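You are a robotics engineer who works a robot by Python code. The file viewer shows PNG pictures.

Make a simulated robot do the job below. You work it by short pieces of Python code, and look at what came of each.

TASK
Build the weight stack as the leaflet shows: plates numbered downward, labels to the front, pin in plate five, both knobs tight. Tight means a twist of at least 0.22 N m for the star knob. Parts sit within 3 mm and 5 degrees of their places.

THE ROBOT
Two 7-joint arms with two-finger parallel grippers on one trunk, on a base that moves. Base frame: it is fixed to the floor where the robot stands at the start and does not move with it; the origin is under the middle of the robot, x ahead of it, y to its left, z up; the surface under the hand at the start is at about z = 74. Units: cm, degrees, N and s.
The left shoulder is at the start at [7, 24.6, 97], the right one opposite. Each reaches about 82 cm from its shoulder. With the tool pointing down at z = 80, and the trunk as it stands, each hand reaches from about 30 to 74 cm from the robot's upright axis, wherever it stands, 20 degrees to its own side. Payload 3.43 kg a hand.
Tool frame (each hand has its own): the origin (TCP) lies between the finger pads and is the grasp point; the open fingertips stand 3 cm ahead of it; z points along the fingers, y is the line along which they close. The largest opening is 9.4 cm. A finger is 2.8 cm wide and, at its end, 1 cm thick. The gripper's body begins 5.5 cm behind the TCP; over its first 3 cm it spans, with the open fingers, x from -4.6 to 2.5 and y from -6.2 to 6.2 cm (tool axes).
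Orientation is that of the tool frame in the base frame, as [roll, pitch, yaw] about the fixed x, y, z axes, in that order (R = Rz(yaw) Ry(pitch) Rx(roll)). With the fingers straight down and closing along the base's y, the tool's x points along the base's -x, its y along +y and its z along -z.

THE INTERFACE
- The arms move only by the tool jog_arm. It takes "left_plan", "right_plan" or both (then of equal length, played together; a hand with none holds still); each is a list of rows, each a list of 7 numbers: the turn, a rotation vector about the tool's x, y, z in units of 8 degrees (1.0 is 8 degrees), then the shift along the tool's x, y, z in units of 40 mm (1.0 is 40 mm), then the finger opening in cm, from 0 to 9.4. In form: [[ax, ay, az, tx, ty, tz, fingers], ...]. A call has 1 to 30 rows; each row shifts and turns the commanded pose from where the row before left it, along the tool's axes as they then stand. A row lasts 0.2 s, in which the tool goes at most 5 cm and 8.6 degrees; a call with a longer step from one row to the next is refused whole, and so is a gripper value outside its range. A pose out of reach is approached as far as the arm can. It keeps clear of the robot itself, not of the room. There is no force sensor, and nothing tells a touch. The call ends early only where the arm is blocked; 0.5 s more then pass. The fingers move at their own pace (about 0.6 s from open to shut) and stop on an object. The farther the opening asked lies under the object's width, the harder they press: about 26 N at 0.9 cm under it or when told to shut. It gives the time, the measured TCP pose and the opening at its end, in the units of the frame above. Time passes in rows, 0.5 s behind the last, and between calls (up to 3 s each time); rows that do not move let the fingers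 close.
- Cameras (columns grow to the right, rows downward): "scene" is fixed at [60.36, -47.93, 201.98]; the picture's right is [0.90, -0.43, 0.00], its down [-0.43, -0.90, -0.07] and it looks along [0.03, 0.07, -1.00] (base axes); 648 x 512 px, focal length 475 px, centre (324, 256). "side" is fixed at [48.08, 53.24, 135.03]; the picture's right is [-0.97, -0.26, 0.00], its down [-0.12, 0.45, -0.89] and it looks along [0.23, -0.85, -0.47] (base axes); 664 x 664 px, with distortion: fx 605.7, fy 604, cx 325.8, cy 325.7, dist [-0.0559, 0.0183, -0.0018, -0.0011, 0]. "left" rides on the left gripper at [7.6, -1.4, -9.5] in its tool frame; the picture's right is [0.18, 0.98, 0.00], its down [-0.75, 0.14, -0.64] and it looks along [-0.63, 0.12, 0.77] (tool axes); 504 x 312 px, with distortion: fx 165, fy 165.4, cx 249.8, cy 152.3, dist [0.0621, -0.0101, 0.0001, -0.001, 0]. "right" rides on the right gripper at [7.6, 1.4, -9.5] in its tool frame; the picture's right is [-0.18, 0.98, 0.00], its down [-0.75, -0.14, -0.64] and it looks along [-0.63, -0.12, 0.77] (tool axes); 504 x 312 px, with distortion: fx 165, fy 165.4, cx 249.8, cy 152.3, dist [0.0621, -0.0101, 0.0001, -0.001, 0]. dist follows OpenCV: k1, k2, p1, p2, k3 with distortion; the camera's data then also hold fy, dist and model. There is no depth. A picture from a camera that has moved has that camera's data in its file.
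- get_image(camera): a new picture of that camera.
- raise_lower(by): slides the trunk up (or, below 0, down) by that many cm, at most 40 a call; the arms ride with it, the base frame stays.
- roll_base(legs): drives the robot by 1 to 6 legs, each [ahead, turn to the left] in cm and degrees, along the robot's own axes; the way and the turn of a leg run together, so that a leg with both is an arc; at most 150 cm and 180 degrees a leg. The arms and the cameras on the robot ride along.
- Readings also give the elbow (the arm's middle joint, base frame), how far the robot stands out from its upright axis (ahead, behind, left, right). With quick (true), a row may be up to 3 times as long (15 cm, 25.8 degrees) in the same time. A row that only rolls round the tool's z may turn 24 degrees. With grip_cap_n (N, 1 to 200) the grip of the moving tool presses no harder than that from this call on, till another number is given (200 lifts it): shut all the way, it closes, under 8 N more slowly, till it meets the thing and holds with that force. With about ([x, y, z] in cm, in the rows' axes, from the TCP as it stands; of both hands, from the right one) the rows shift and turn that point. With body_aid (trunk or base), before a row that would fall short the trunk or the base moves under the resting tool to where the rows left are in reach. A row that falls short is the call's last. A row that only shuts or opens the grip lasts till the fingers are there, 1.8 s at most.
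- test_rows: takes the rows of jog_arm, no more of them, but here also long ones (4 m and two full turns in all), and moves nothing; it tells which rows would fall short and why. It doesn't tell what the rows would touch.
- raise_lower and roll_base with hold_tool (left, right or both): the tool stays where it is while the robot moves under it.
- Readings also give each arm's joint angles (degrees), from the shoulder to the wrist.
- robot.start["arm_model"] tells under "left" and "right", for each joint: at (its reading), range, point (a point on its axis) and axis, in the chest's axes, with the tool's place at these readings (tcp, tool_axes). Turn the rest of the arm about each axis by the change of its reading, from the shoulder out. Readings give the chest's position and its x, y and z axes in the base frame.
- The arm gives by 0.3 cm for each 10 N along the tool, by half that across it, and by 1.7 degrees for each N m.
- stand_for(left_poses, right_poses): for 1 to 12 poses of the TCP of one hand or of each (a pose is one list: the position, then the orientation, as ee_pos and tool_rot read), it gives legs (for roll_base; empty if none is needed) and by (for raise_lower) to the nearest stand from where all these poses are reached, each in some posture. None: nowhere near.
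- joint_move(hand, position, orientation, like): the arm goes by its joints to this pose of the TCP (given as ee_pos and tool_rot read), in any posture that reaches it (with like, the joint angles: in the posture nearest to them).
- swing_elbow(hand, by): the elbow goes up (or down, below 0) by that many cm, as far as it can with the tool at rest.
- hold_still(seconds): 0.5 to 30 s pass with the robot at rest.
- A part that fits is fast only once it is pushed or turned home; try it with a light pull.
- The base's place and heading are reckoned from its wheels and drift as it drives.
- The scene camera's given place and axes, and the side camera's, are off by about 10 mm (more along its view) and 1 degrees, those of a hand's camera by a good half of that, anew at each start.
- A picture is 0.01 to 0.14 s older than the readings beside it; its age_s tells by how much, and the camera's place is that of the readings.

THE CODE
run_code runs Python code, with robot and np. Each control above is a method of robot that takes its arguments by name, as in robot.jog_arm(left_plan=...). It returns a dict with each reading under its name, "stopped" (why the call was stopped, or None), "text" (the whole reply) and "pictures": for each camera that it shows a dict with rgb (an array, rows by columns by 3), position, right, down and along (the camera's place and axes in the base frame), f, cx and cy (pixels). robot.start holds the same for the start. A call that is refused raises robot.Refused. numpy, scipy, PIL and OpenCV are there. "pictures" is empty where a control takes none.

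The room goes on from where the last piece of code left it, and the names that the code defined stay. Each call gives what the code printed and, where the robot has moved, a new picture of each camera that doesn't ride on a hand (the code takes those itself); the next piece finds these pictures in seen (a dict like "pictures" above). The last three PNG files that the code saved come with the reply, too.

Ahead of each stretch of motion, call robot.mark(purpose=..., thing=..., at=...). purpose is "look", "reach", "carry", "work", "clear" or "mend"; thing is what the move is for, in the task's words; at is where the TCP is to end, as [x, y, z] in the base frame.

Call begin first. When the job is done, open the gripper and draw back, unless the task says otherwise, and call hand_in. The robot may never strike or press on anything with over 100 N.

Request:
begin()

```text
The code runs in /workdir/runs/start0.
clock: 0.0
left_ee_pos: [43.41, 18.21, 98.92]
left_tool_rot: [-180.0, 0.0, -180.0]
left_width: 9.37
left_joint angles: [149.5, 42.5, 54.8, 106.0, 96.1, 109.5, -165.3]
left_elbow: [20.13, 42.48, 116.07]
right_ee_pos: [41.6, -56.86, 93.84]
right_tool_rot: [179.9, 0.1, 180.0]
right_width: 9.4
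right_joint angles: [149.5, 6.0, -52.9, 85.8, 46.3, -85.0, -32.6]
right_elbow: [22.94, -29.91, 120.41]
trunk travel left (down, up): [-55.0, 29.0]
robot x, y, heading: [-0.2, 0.49, -0.0]
stands out: [48.8, 27.2, 50.2, 63.1]
chest position: [0.03, -0.0, 96.89]
chest axes: [[1.0, 0.0, -0.0001], [0.0, 1.0, 0.0001], [0.0001, -0.0001, 1.0]]
at 0 s; pictures: scene, side
```

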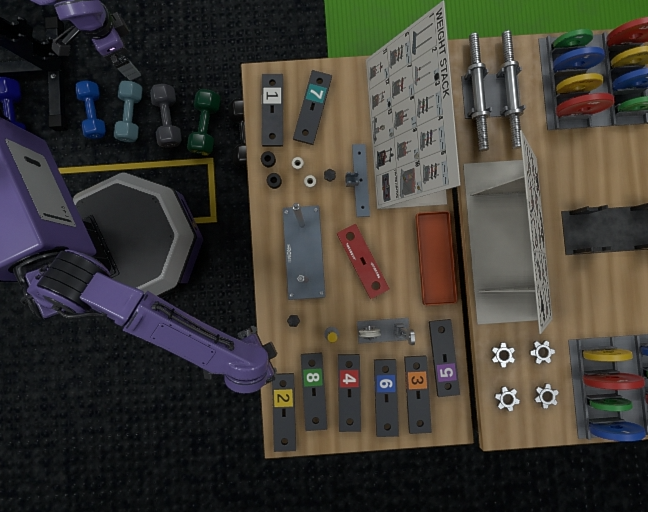

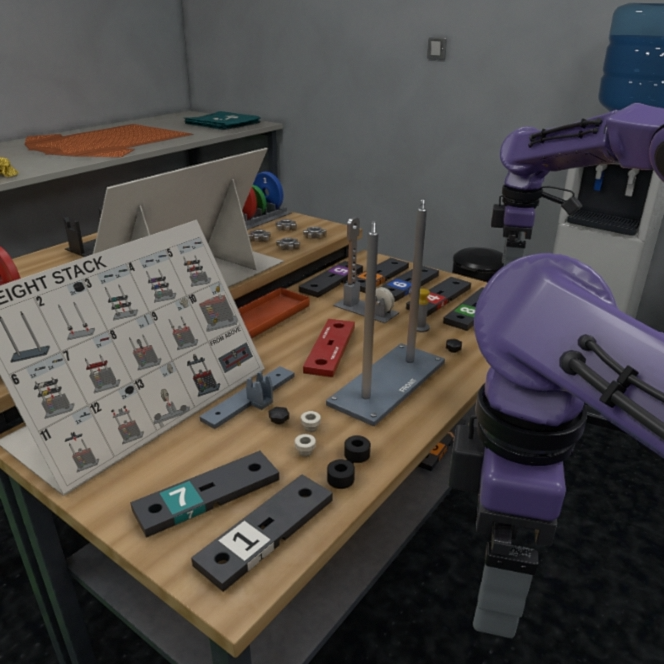

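```python
from PIL import Image
import cv2, os, json
print(robot.start.keys())
for k,v in robot.start.items():
    if k not in ('pictures','text'): print(k, v)
P=robot.start['pictures']
for k in P: print(k,{a:b for a,b in P[k].items() if a!='rgb'})
def save(rgb,name,box=None,s=1):
    im=Image.fromarray(np.asarray(rgb).astype(np.uint8))
    if box: im=im.crop(box)
    if s!=1: im=im.resize((int(im.width*s),int(im.height*s)),Image.LANCZOS)
    im.save(name)
L0=robot.get_image(camera='left'); R0=robot.get_image(camera='right')
print(L0.keys())
for d in (L0,R0):
  for k in d['pictures']: print(k,{a:b for a,b in d['pictures'][k].items() if a!='rgb'})
save(P['side']['rgb'],'a.png',(0,200,290,500),4)
save(L0['pictures']['left']['rgb'],'b.png',None,2)
save(R0['pictures']['right']['rgb'],'c.png',None,2)
```

```text
dict_keys(['stopped', 'text', 'clock', 'left_ee_pos', 'left_tool_rot', 'left_width', 'left_joint angles', 'left_elbow', 'right_ee_pos', 'right_tool_rot', 'right_width', 'right_joint angles', 'right_elbow', 'trunk travel left (down, up)', 'robot x, y, heading', 'stands out', 'chest position', 'chest axes', 'pictures', 'arm_model'])
stopped None
clock 0.0
left_ee_pos [43.41, 18.21, 98.92]
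left_tool_rot [-180.0, 0.0, -180.0]
left_width 9.37
left_joint angles [149.5, 42.5, 54.8, 106.0, 96.1, 109.5, -165.3]
left_elbow [20.13, 42.48, 116.07]
right_ee_pos [41.6, -56.86, 93.84]
right_tool_rot [179.9, 0.1, 180.0]
right_width 9.4
right_joint angles [149.5, 6.0, -52.9, 85.8, 46.3, -85.0, -32.6]
right_elbow [22.94, -29.91, 120.41]
trunk travel left (down, up) [-55.0, 29.0]
robot x, y, heading [-0.2, 0.49, -0.0]
stands out [48.8, 27.2, 50.2, 63.1]
chest position [0.03, -0.0, 96.89]
chest axes [[1.0, 0.0, -0.0001], [0.0, 1.0, 0.0001], [0.0001, -0.0001, 1.0]]
arm_model {'left': {'at': [149.54, 42.46, 54.76, 106.04, 96.13, 109.47, -165.28], 'range': [[-66.0, 170.0], [-23.0, 147.0], [-147.0, 147.0], [2.0, 144.0], [-164.0, 164.0], [-164.0, 164.0], [-172.0, 172.0]], 'point': [[6.99, 17.71, 0.01], [6.99, 24.63, 0.01], [10.24, 30.5, 5.53], [20.12, 42.39, 18.96], [28.71, 35.63, 20.92], [43.34, 18.22, 20.92], [43.34, 18.22, 15.42]], 'axis': [[0.0, -1.0, 0.0001], [-0.862, 0.0, 0.5069], [-0.374, -0.6751, -0.6359], [0.5066, 0.4257, -0.7498], [-0.6433, 0.7656, 0.0], [0.2193, 0.8376, 0.5003], [-0.0004, -0.0001, 1.0]], 'slides': [False, False, False, False, False, False, False], 'tcp': [43.35, 18.22, 1.92], 'tool_axes': [[-1.0, -0.0006, -0.0004], [-0.0006, 1.0, 0.0001], [0.0004, 0.0001, -1.0]]}, 'right': {'at': [149.52, 6.0, -52.86, 85.84, 46.27, -85.04, -32.62], 'range': [[-66.0, 170.0], [-23.0, 147.0], [-147.0, 147.0], [2.0, 144.0], [-164.0, 164.0], [-164.0, 164.0], [-172.0, 172.0]], 'point': [[6.99, -17.7, 0.01], [6.99, -24.62, 0.01], [11.37, -25.53, 7.45], [23.01, -30.0, 23.71], [29.89, -38.68, 22.95], [41.57, -56.84, 15.8], [41.57, -56.84, 10.3]], 'axis': [[0.0, -1.0, 0.0001], [0.8619, 0.0, -0.5071], [0.5043, -0.1045, 0.8572], [0.719, 0.6005, -0.3499], [0.5135, -0.7983, -0.3148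], [-0.4666, -0.7295, -0.5002], [0.0002, -0.0002, -1.0]], 'slides': [False, False, False, False, False, False, False], 'tcp': [41.58, -56.84, -3.2], 'tool_axes': [[-1.0, -0.0001, -0.0002], [-0.0001, 1.0, -0.0002], [0.0002, -0.0002, -1.0]]}}
scene {'position': array([ 60.36, -47.93, 201.98]), 'right': array([ 0.9027, -0.4302,  0.    ]), 'down': array([-0.4291, -0.9004, -0.0722]), 'along': array([ 0.0311,  0.0652, -0.9974]), 'f': 474.8, 'cx': 324.0, 'cy': 256.0, 'age_s': 0.08}
right {'position': array([ 33.93, -55.4 , 103.15]), 'right': array([ 1.834e-01,  9.830e-01, -3.000e-04]), 'down': array([ 0.7537, -0.1404,  0.642 ]), 'along': array([ 0.631 , -0.118 , -0.7667]), 'f': 165.0, 'cx': 249.8, 'cy': 152.3, 'fy': 165.4, 'dist': array([ 0.0621, -0.0101,  0.0001, -0.001 ,  0.    ]), 'model': 'radial', 'age_s': 0.046}
left {'position': array([ 35.76,  16.79, 108.36]), 'right': array([-1.859e-01,  9.826e-01,  7.000e-04]), 'down': array([0.7524, 0.1418, 0.6433]), 'along': array([ 0.632 ,  0.12  , -0.7657]), 'f': 165.0, 'cx': 249.8, 'cy': 152.3, 'fy': 165.4, 'dist': array([ 0.0621, -0.0101,  0.0001, -0.001 ,  0.    ]), 'model': 'radial', 'age_s': 0.041}
side {'position': array([ 48.08,  53.24, 135.03]), 'right': array([-0.966 , -0.2586,  0.    ]), 'down': array([-0.1203,  0.4495, -0.8852]), 'along': array([ 0.2289, -0.855 , -0.4653]), 'f': 605.7, 'cx': 325.8, 'cy': 325.7, 'fy': 604.0, 'dist': array([-0.0559,  0.0183, -0.0018, -0.0011,  0.    ]), 'model': 'radial', 'age_s': 0.123}
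dict_keys(['stopped', 'text', 'taken', 'pictures'])
left {'position': array([ 35.76,  16.79, 108.36]), 'right': array([-1.859e-01,  9.826e-01,  7.000e-04]), 'down': array([0.7524, 0.1418, 0.6433]), 'along': array([ 0.632 ,  0.12  , -0.7657]), 'f': 165.0, 'cx': 249.8, 'cy': 152.3, 'fy': 165.4, 'dist': array([ 0.0621, -0.0101,  0.0001, -0.001 ,  0.    ]), 'model': 'radial', 'age_s': 0.041}
right {'position': array([ 33.93, -55.4 , 103.15]), 'right': array([ 1.834e-01,  9.830e-01, -3.000e-04]), 'down': array([ 0.7537, -0.1404,  0.642 ]), 'along': array([ 0.631 , -0.118 , -0.7667]), 'f': 165.0, 'cx': 249.8, 'cy': 152.3, 'fy': 165.4, 'dist': array([ 0.0621, -0.0101,  0.0001, -0.001 ,  0.    ]), 'model': 'radial', 'age_s': 0.046}
at 0 s; pictures: a.png, b.png, c.png
```

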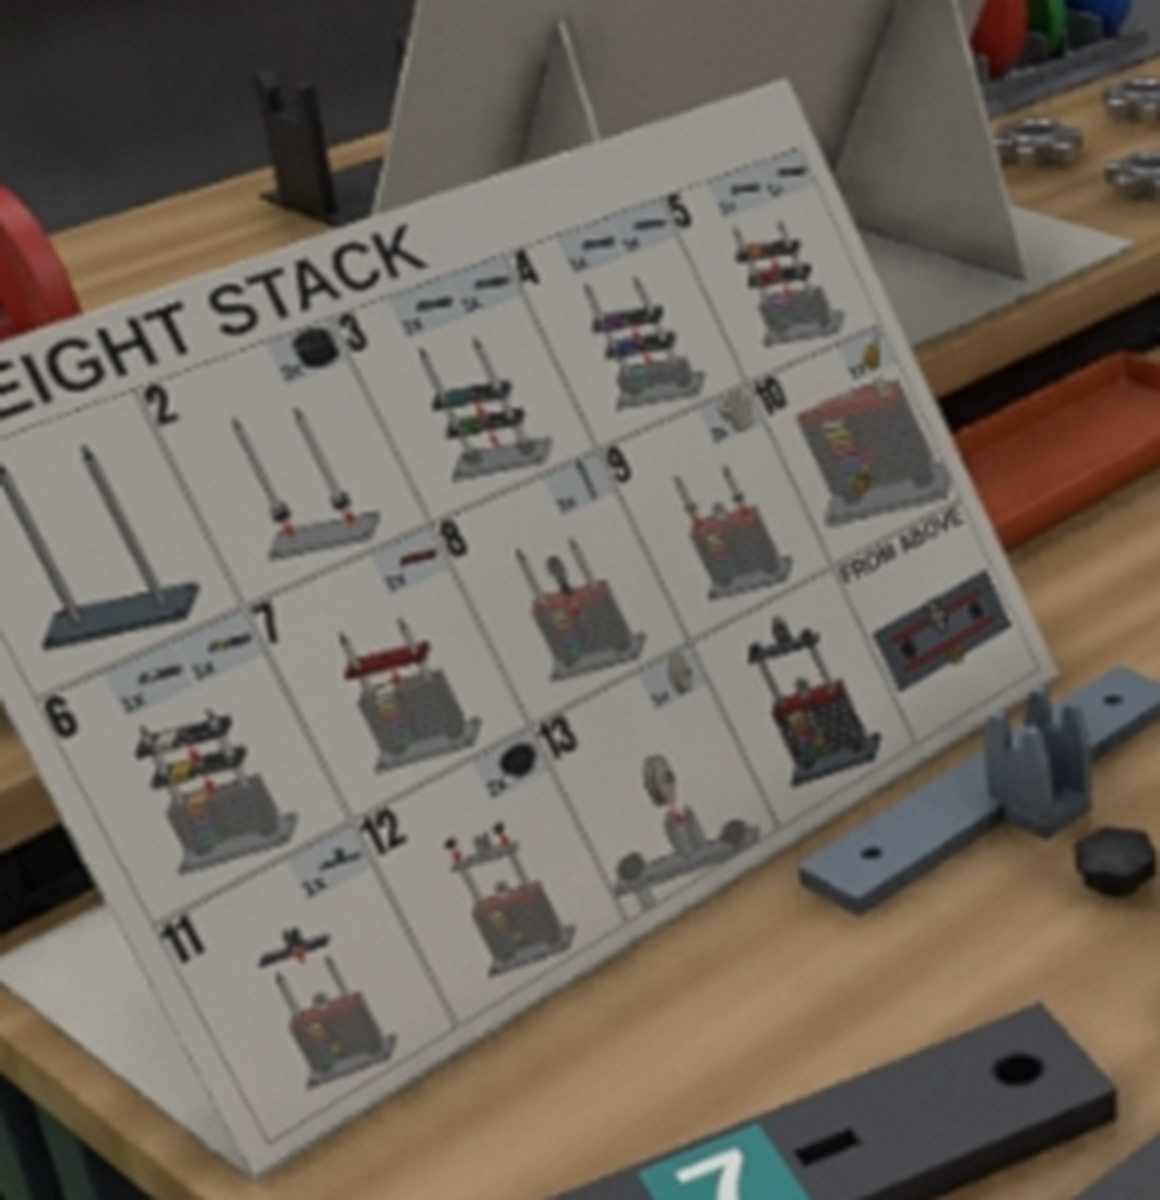

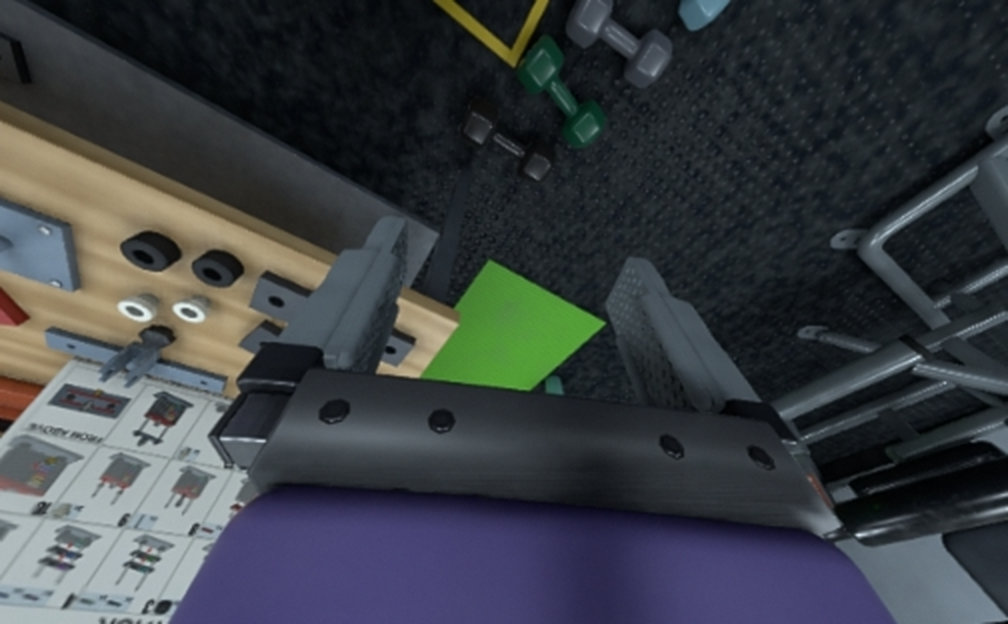

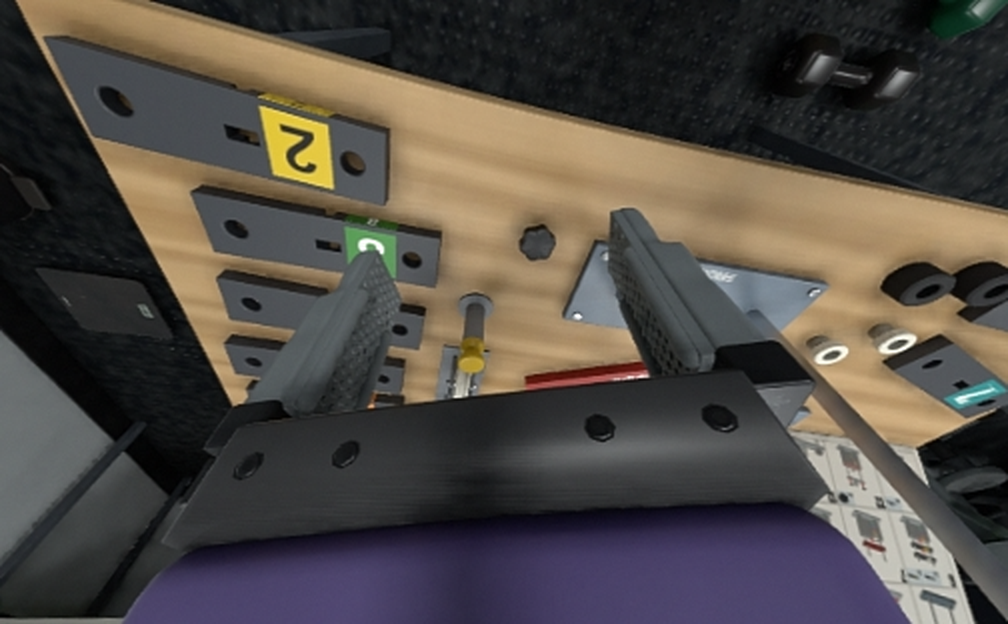

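```python
def grab(cam,n=1):
    ims=[];
    for i in range(n):
        p=robot.get_image(camera=cam)['pictures'][cam]; ims.append(p['rgb'].astype(float))
    p=dict(p); p['rgb']=np.clip(np.mean(ims,0)+.5,0,255).astype(np.uint8); p['cam']=cam; p['sd']=float(np.std(ims,0).mean())
    return p
S0=grab('scene',8); D0=grab('side',8); L0=grab('left',4); R0=grab('right',4)
print(S0['sd'],D0['sd'])
save(S0['rgb'],'a.png',(230,30,490,260),5)
save(S0['rgb'],'b.png',(230,230,490,470),5)
save(D0['rgb'],'c.png',(270,180,500,440),5)
```

```text
0.6892871367665208 0.7210985635793513
at 0 s; pictures: a.png, b.png, c.png
```

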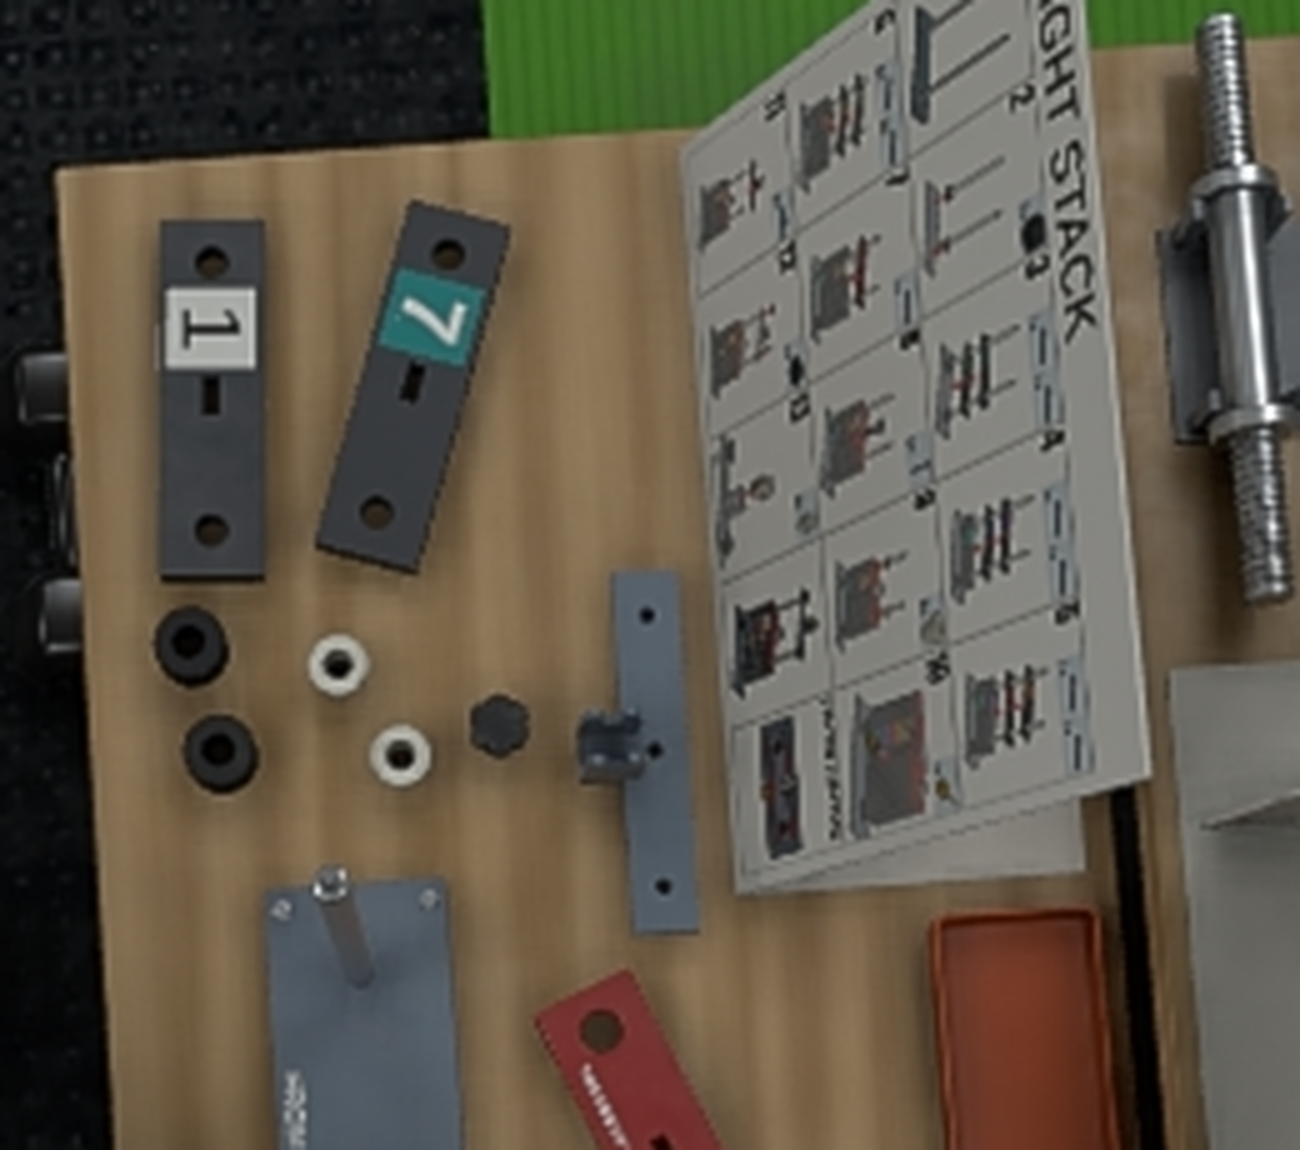

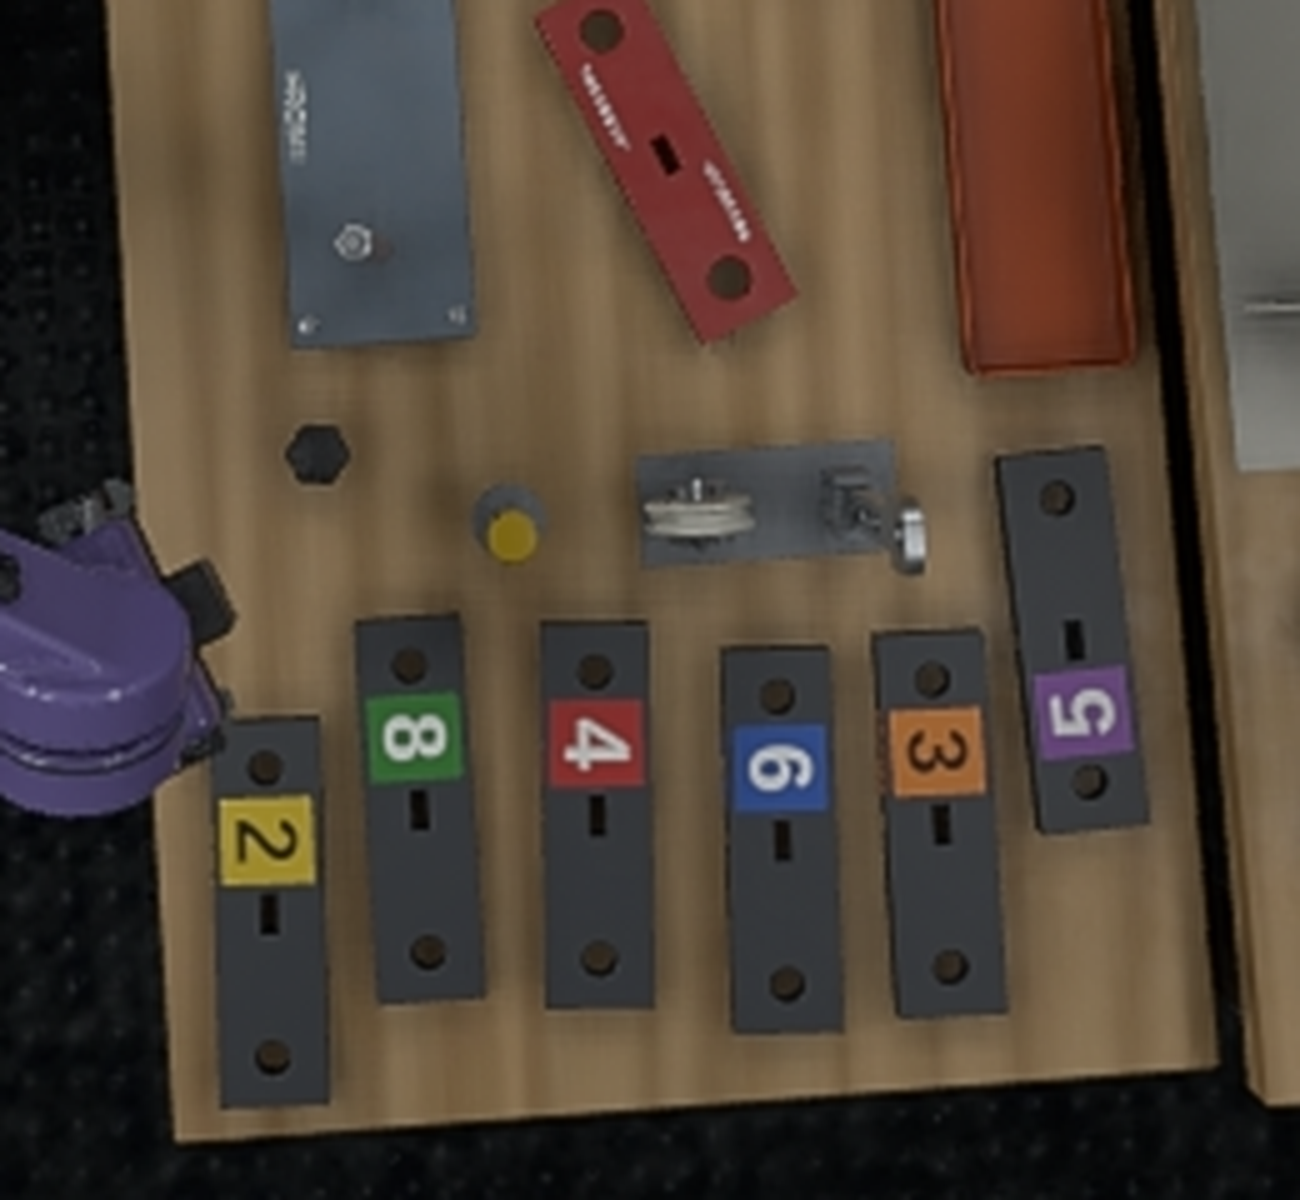

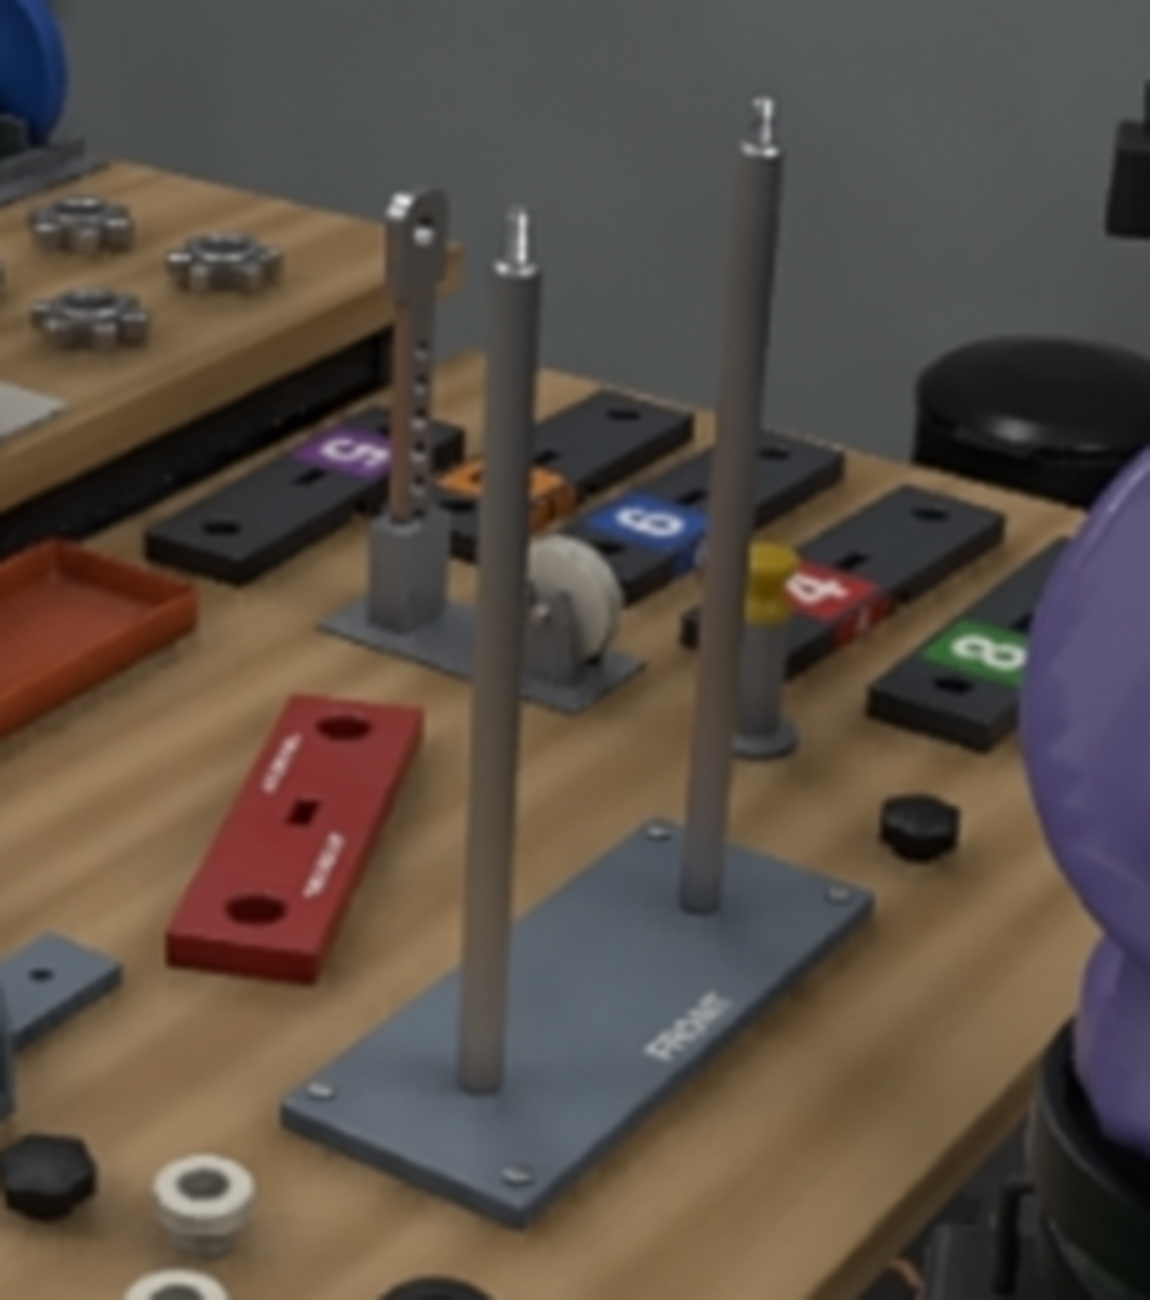

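```python
save(D0['rgb'],'a.png',(0,300,140,490),8)
save(D0['rgb'],'b.png',(120,280,270,440),8)
save(D0['rgb'],'c.png',(110,360,400,600),4.5)
```

```text
at 0 s; pictures: a.png, b.png, c.png
```

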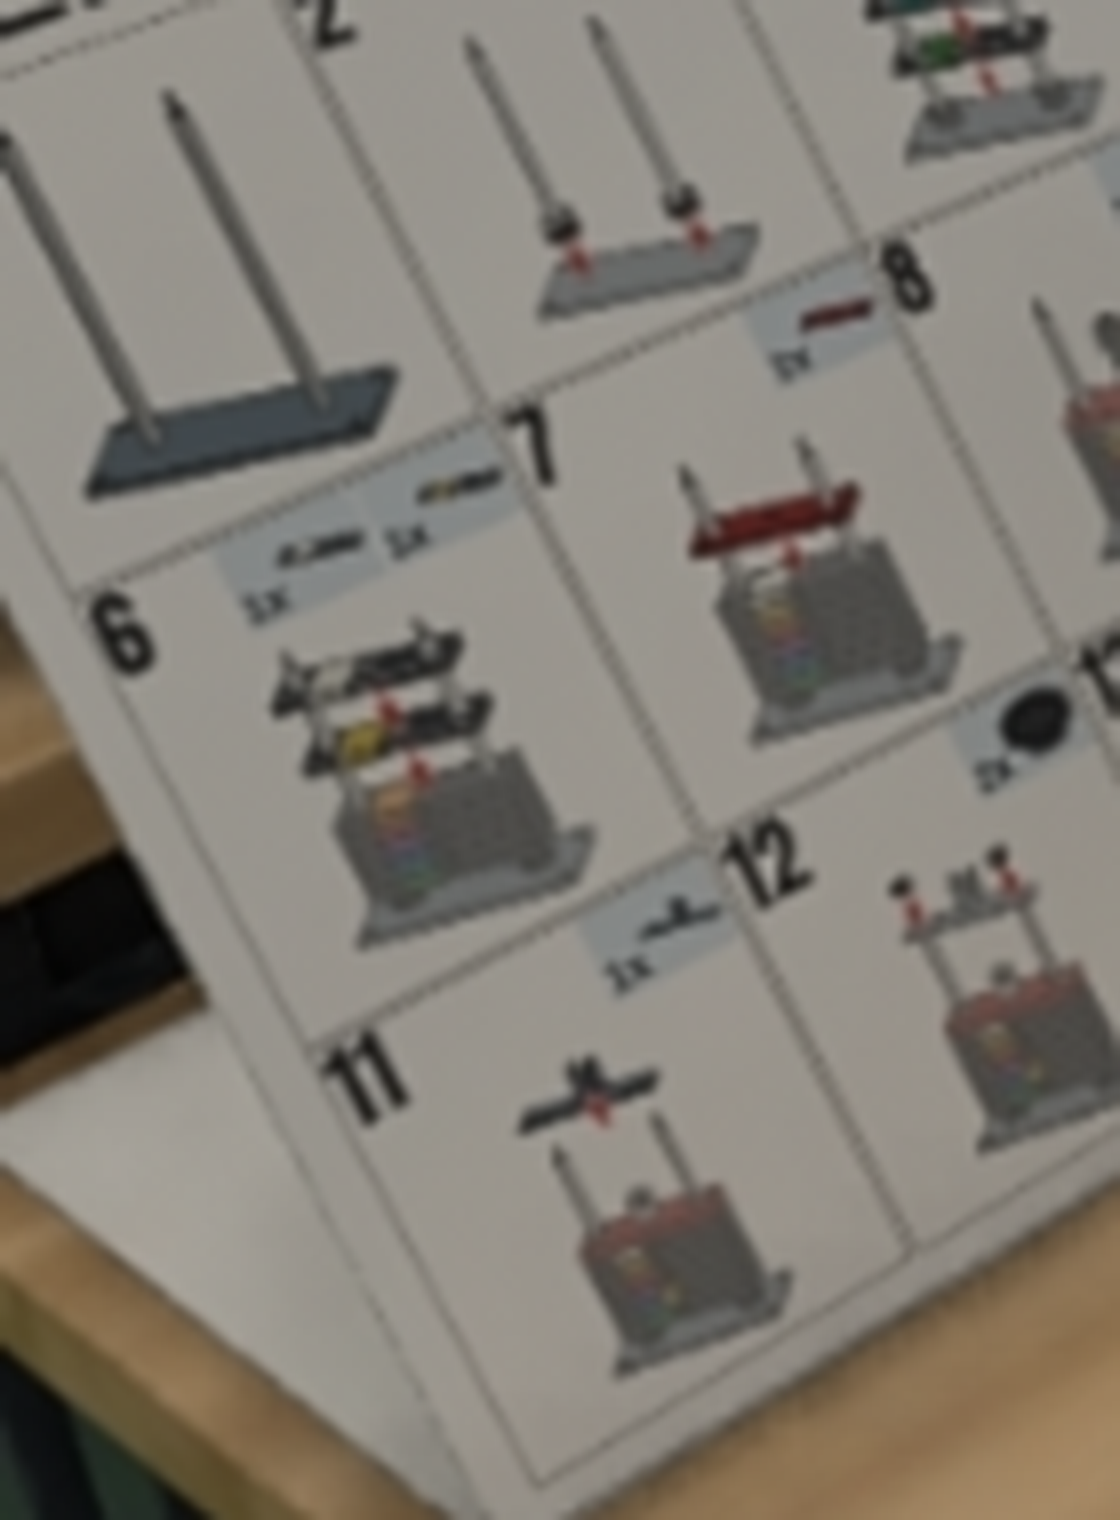

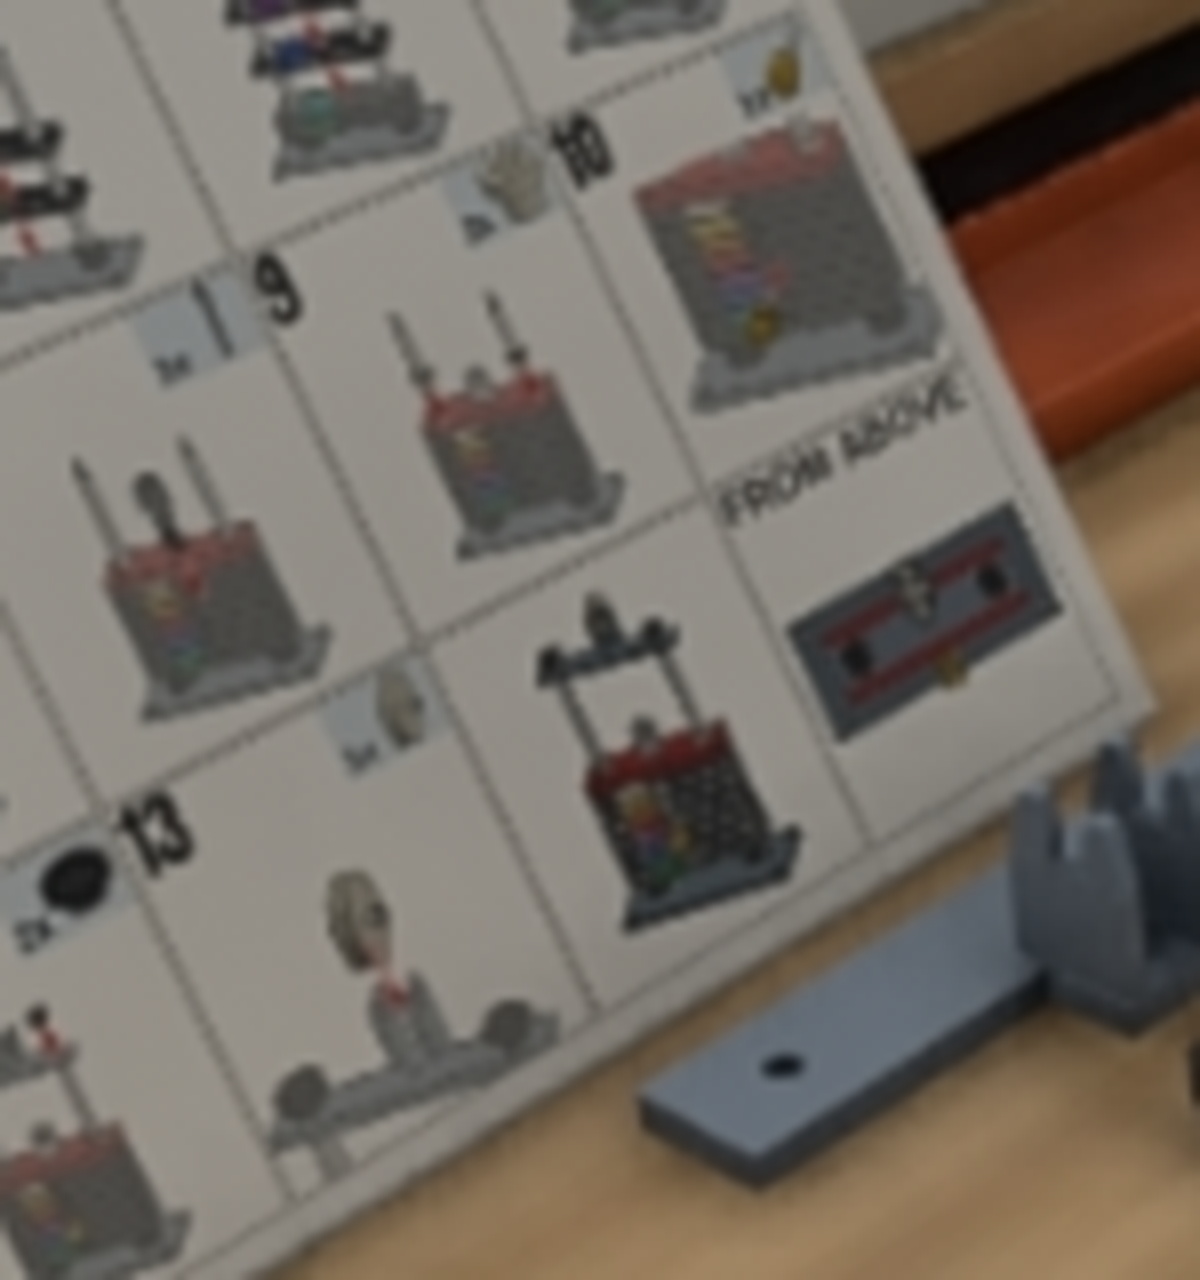

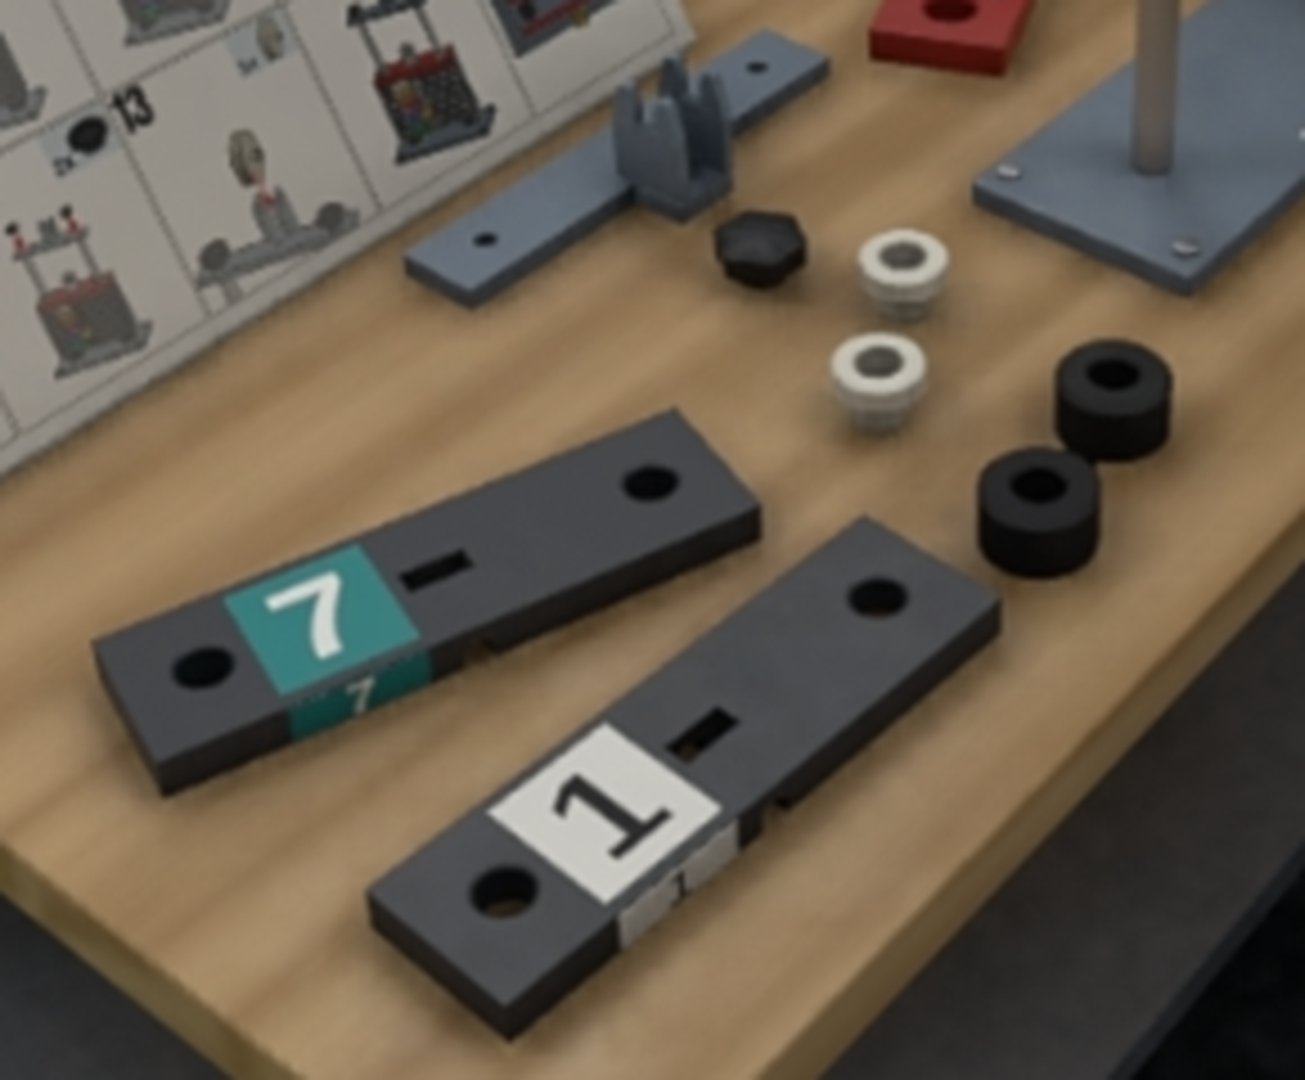

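```python
from scipy.spatial.transform import Rotation as Rot
from scipy.optimize import least_squares
np.set_printoptions(precision=2,suppress=True,linewidth=150)
def camR(p):
    R=np.array([p['right'],p['down'],p['along']],float).T
    U,_,Vt=np.linalg.svd(R); return U@Vt
def Kd(p):
    return np.array([[p['f'],0,p['cx']],[0,p.get('fy',p['f']),p['cy']],[0,0,1.]]), np.array(p.get('dist',np.zeros(5)),float)
def proj(p,X):
    X=np.atleast_2d(np.asarray(X,float)); c=(X-p['position'])@camR(p); K,d=Kd(p)
    x=c[:,0]/c[:,2]; y=c[:,1]/c[:,2]; r2=x*x+y*y; k=1+d[0]*r2+d[1]*r2**2+d[4]*r2**3
    xd=x*k+2*d[2]*x*y+d[3]*(r2+2*x*x); yd=y*k+d[2]*(r2+2*y*y)+2*d[3]*x*y
    return np.c_[K[0,0]*xd+K[0,2],K[1,1]*yd+K[1,2]]
def ray(p,uv):
    K,d=Kd(p); n=cv2.undistortPointsIter(np.array(uv,float).reshape(-1,1,2),K,d,None,None,(3,50,1e-9)).reshape(-1,2)
    r=np.c_[n,np.ones(len(n))]@camR(p).T; return r/np.linalg.norm(r,axis=1)[:,None]
def onz(p,uv,z):
    r=ray(p,uv); return p['position']+r*((z-p['position'][2])/r[:,2])[:,None]
def tri(obs):
    A=np.zeros((3,3));b=np.zeros(3)
    for p,uv in obs:
        r=ray(p,uv)[0]; M=np.eye(3)-np.outer(r,r); A+=M; b+=M@p['position']
    X=np.linalg.solve(A,b); return X,[proj(p,X)[0]-uv for p,uv in obs]
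def z2p(xy,o,s): return (np.array(xy,float)+.5)/s+np.array(o)-.5
sa=lambda x,y:z2p((x,y),(230,30),5); sb=lambda x,y:z2p((x,y),(230,230),5); dc=lambda x,y:z2p((x,y),(270,180),5); dd=lambda x,y:z2p((x,y),(110,360),4.5)
pts={'rodLtip':(sa(330,880),dc(517,210)),'rodRtip':(sb(352,242),dc(764,100)),'scrFL':(sa(281,908),dc(517,1174)),'scrBL':(sa(430,898),dc(320,1089)),
'scrFR':(sb(307,325),dc(838,893)),'scrBR':(sb(458,315),dc(657,831)),'p1a':(sa(211,262),dd(504,891)),'p1b':(sa(211,530),dd(877,597)),'p7a':(sa(449,254),dd(203,667)),'p7b':(sa(377,511),dd(650,482)),
'redL':(sb(601,30),dc(255,909)),'redR':(sb(729,277),dc(344,727)),'pin':(sb(512,537),dc(772,556)),'stem':(sb(912,537),dc(416,195)),'p5a':(sb(1057,497),dc(220,527)),'p4b':(sb(599,958),dc(930,514)),'p3b':(sb(951,966),dc(623,414)),
'bump1':(sa(188,642),dd(1039,485)),'bump2':(sa(217,749),dd(1113,374)),'bush1':(sa(338,664),dd(878,362)),'bush2':(sa(401,756),dd(903,256)),'barL':(sa(647,614),dd(485,240)),'barR':(sa(664,886),dd(757,67))}
for k,(a,b) in pts.items():
    X,e=tri([(S0,a),(D0,b)]); print(k,X,e)
save(D0['rgb'],'a.png',(470,90,664,290),6)
save(S0['rgb'],'b.png',(0,0,260,400),3.5)
save(D0['rgb'],'c.png',(330,380,664,664),3.5)
```

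```text
rodLtip [ 62.91 -30.09 107.69] [array([ 1.64, -1.15]), array([2.77, 0.23])]
rodRtip [ 57.46 -43.63 107.67] [array([ 1.48, -0.91]), array([2.15, 0.04])]
scrFL [ 60.68 -24.68  77.7 ] [array([ 1.45, -0.97]), array([2.9 , 0.25])]
scrBL [ 67.96 -27.59  77.76] [array([ 1.23, -0.92]), array([2.43, 0.28])]
scrFR [ 52.57 -45.18  77.6 ] [array([ 1.54, -0.9 ]), array([2.53, 0.08])]
scrBR [ 59.85 -48.09  77.57] [array([ 1.29, -0.83]), array([2.1 , 0.13])]
p1a [72.15  8.61 78.27] [array([ 1.24, -1.22]), array([3.92, 0.56])]
p1b [65.99 -4.66 78.01] [array([ 1.47, -1.17]), array([3.72, 0.46])]
p7a [83.77  3.49 78.3 ] [array([ 0.91, -1.05]), array([2.81, 0.49])]
p7b [74.33 -7.56 78.12] [array([ 1.16, -1.05]), array([2.93, 0.44])]
redL [ 73.03 -37.81  77.99] [array([ 1.18, -0.9 ]), array([2.12, 0.27])]
redR [ 73.37 -52.37  78.08] [array([ 1.02, -0.75]), array([1.61, 0.19])]
pin [ 57.46 -59.02  84.68] [array([ 0.78, -0.48]), array([1.12, 0.04])]
stem [ 73.75 -65.47  96.36] [array([ 1.11, -0.8 ]), array([1.44, 0.16])]
p5a [ 83.65 -69.86  78.28] [array([ 0.9 , -0.68]), array([1.24, 0.18])]
p4b [ 52.1  -80.79  77.95] [array([ 0.75, -0.46]), array([ 0.96, -0.  ])]
p3b [ 68.08 -88.79  78.24] [array([ 0.54, -0.36]), array([0.66, 0.04])]
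bump1 [62.33 -9.89 78.76] [array([ 1.6 , -1.16]), array([3.75, 0.4 ])]
bump2 [ 61.3  -15.76  78.76] [array([ 1.64, -1.14]), array([3.59, 0.35])]
bush1 [ 68.91 -14.36  78.76] [array([ 1.35, -1.08]), array([3.06, 0.39])]
bush2 [ 69.8  -20.24  78.7 ] [array([ 1.31, -1.03]), array([2.8 , 0.36])]
barL [ 84.93 -18.68  77.6 ] [array([ 0.95, -0.93]), array([2.16, 0.4 ])]
barR [ 79.39 -32.28  77.5 ] [array([ 1.04, -0.88]), array([2.  , 0.32])]
at 0 s; pictures: a.png, b.png, c.png
```

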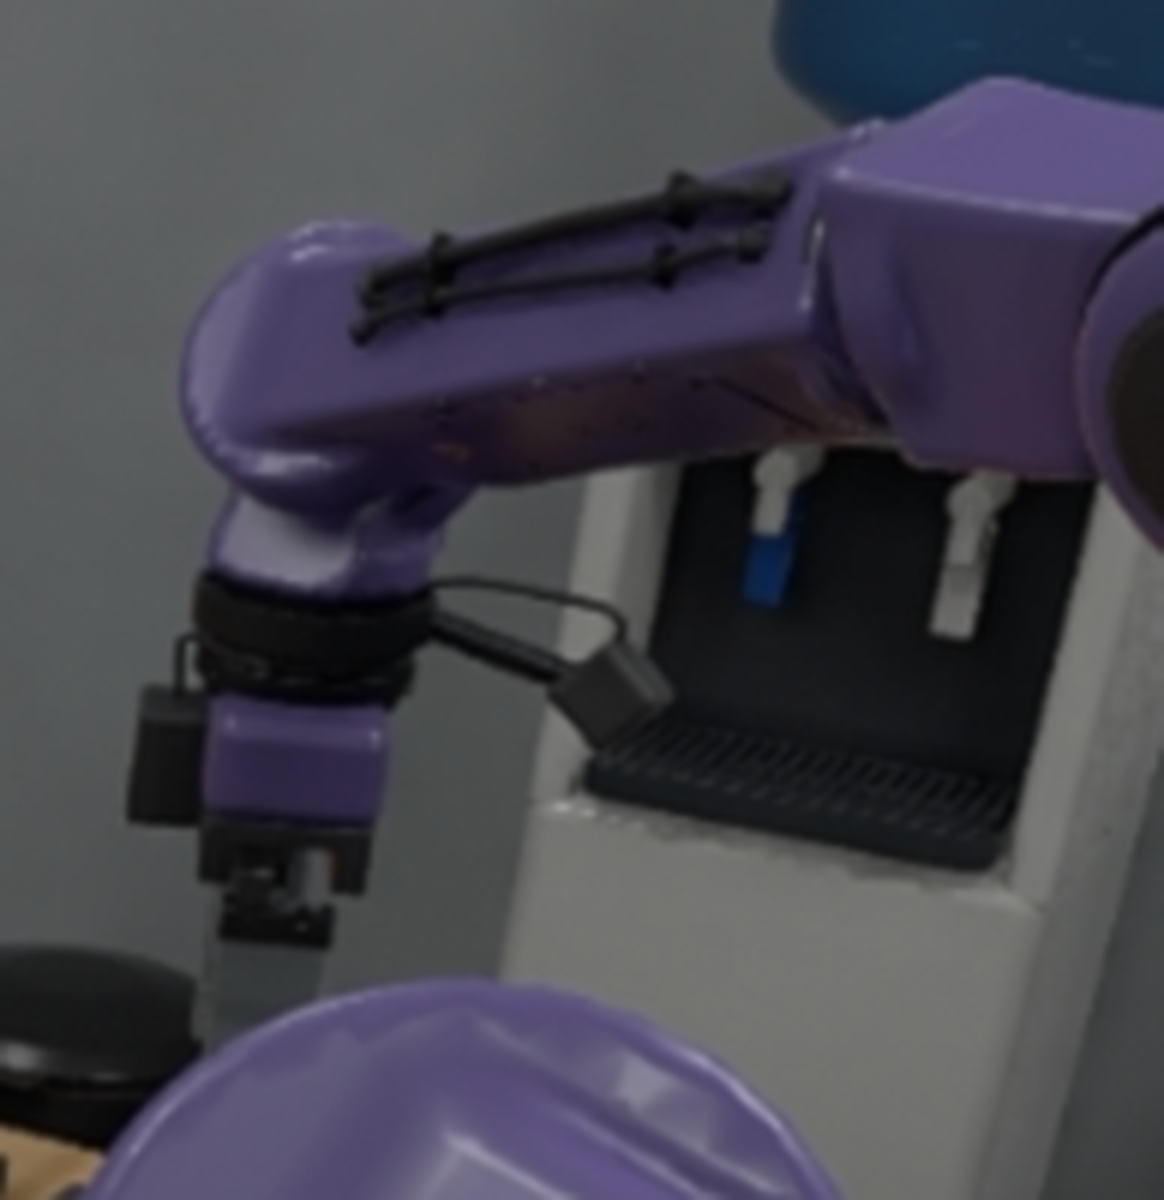

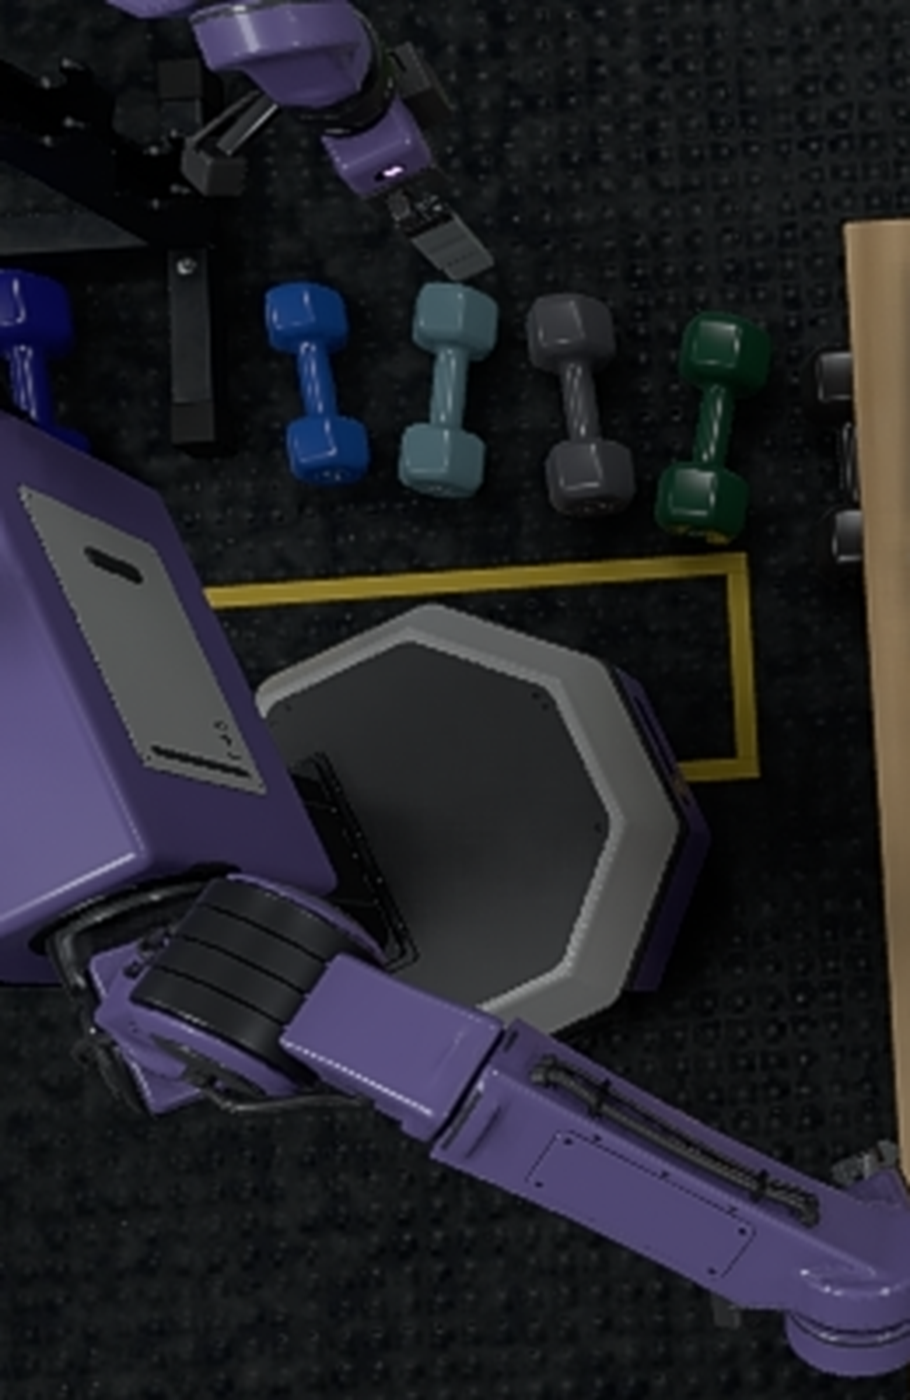

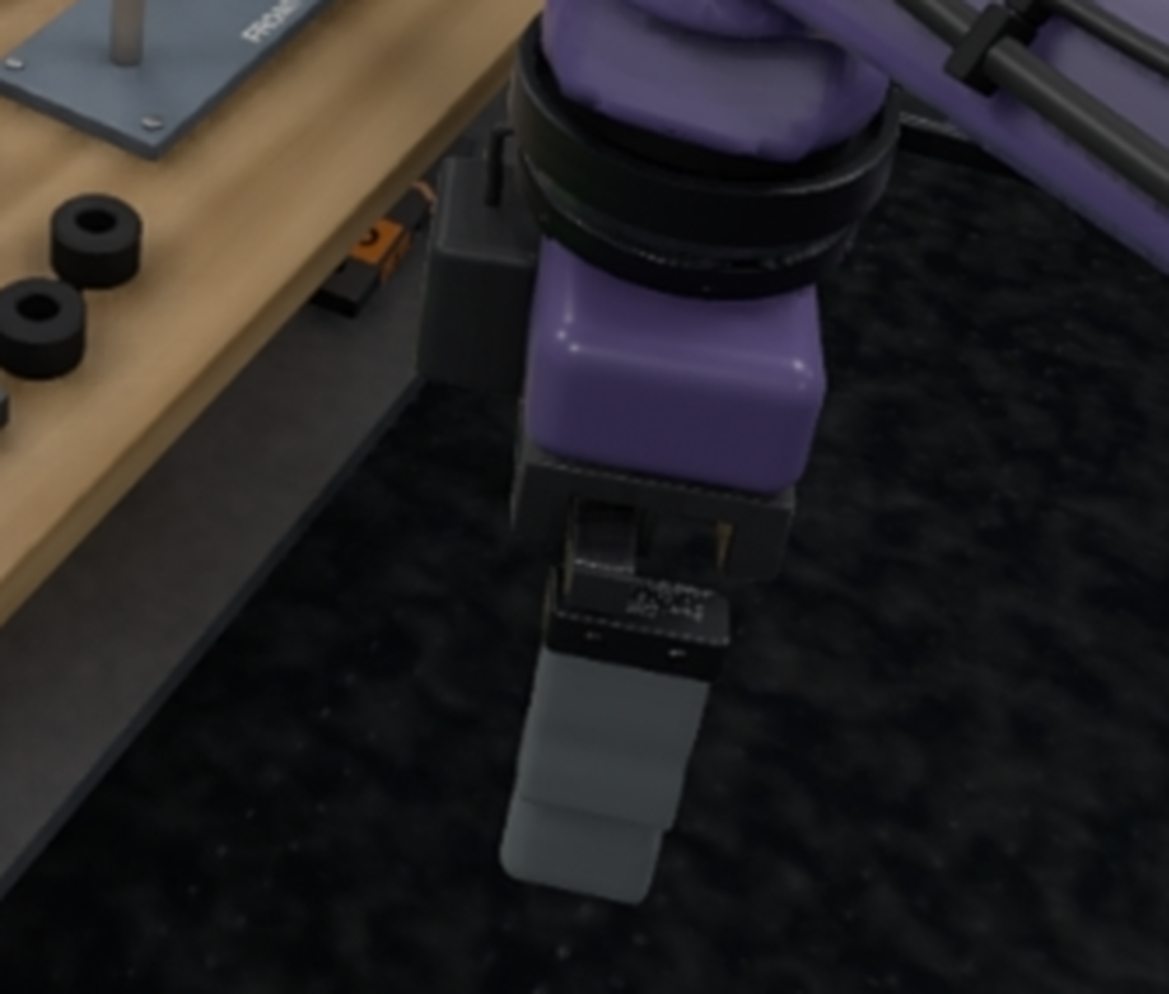

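```python
save(R0['rgb'],'a.png',(0,0,260,210),5)
save(R0['rgb'],'b.png',(244,60,504,270),5)
save(L0['rgb'],'c.png',(0,50,260,260),5)
```

```text
at 0 s; pictures: a.png, b.png, c.png
```

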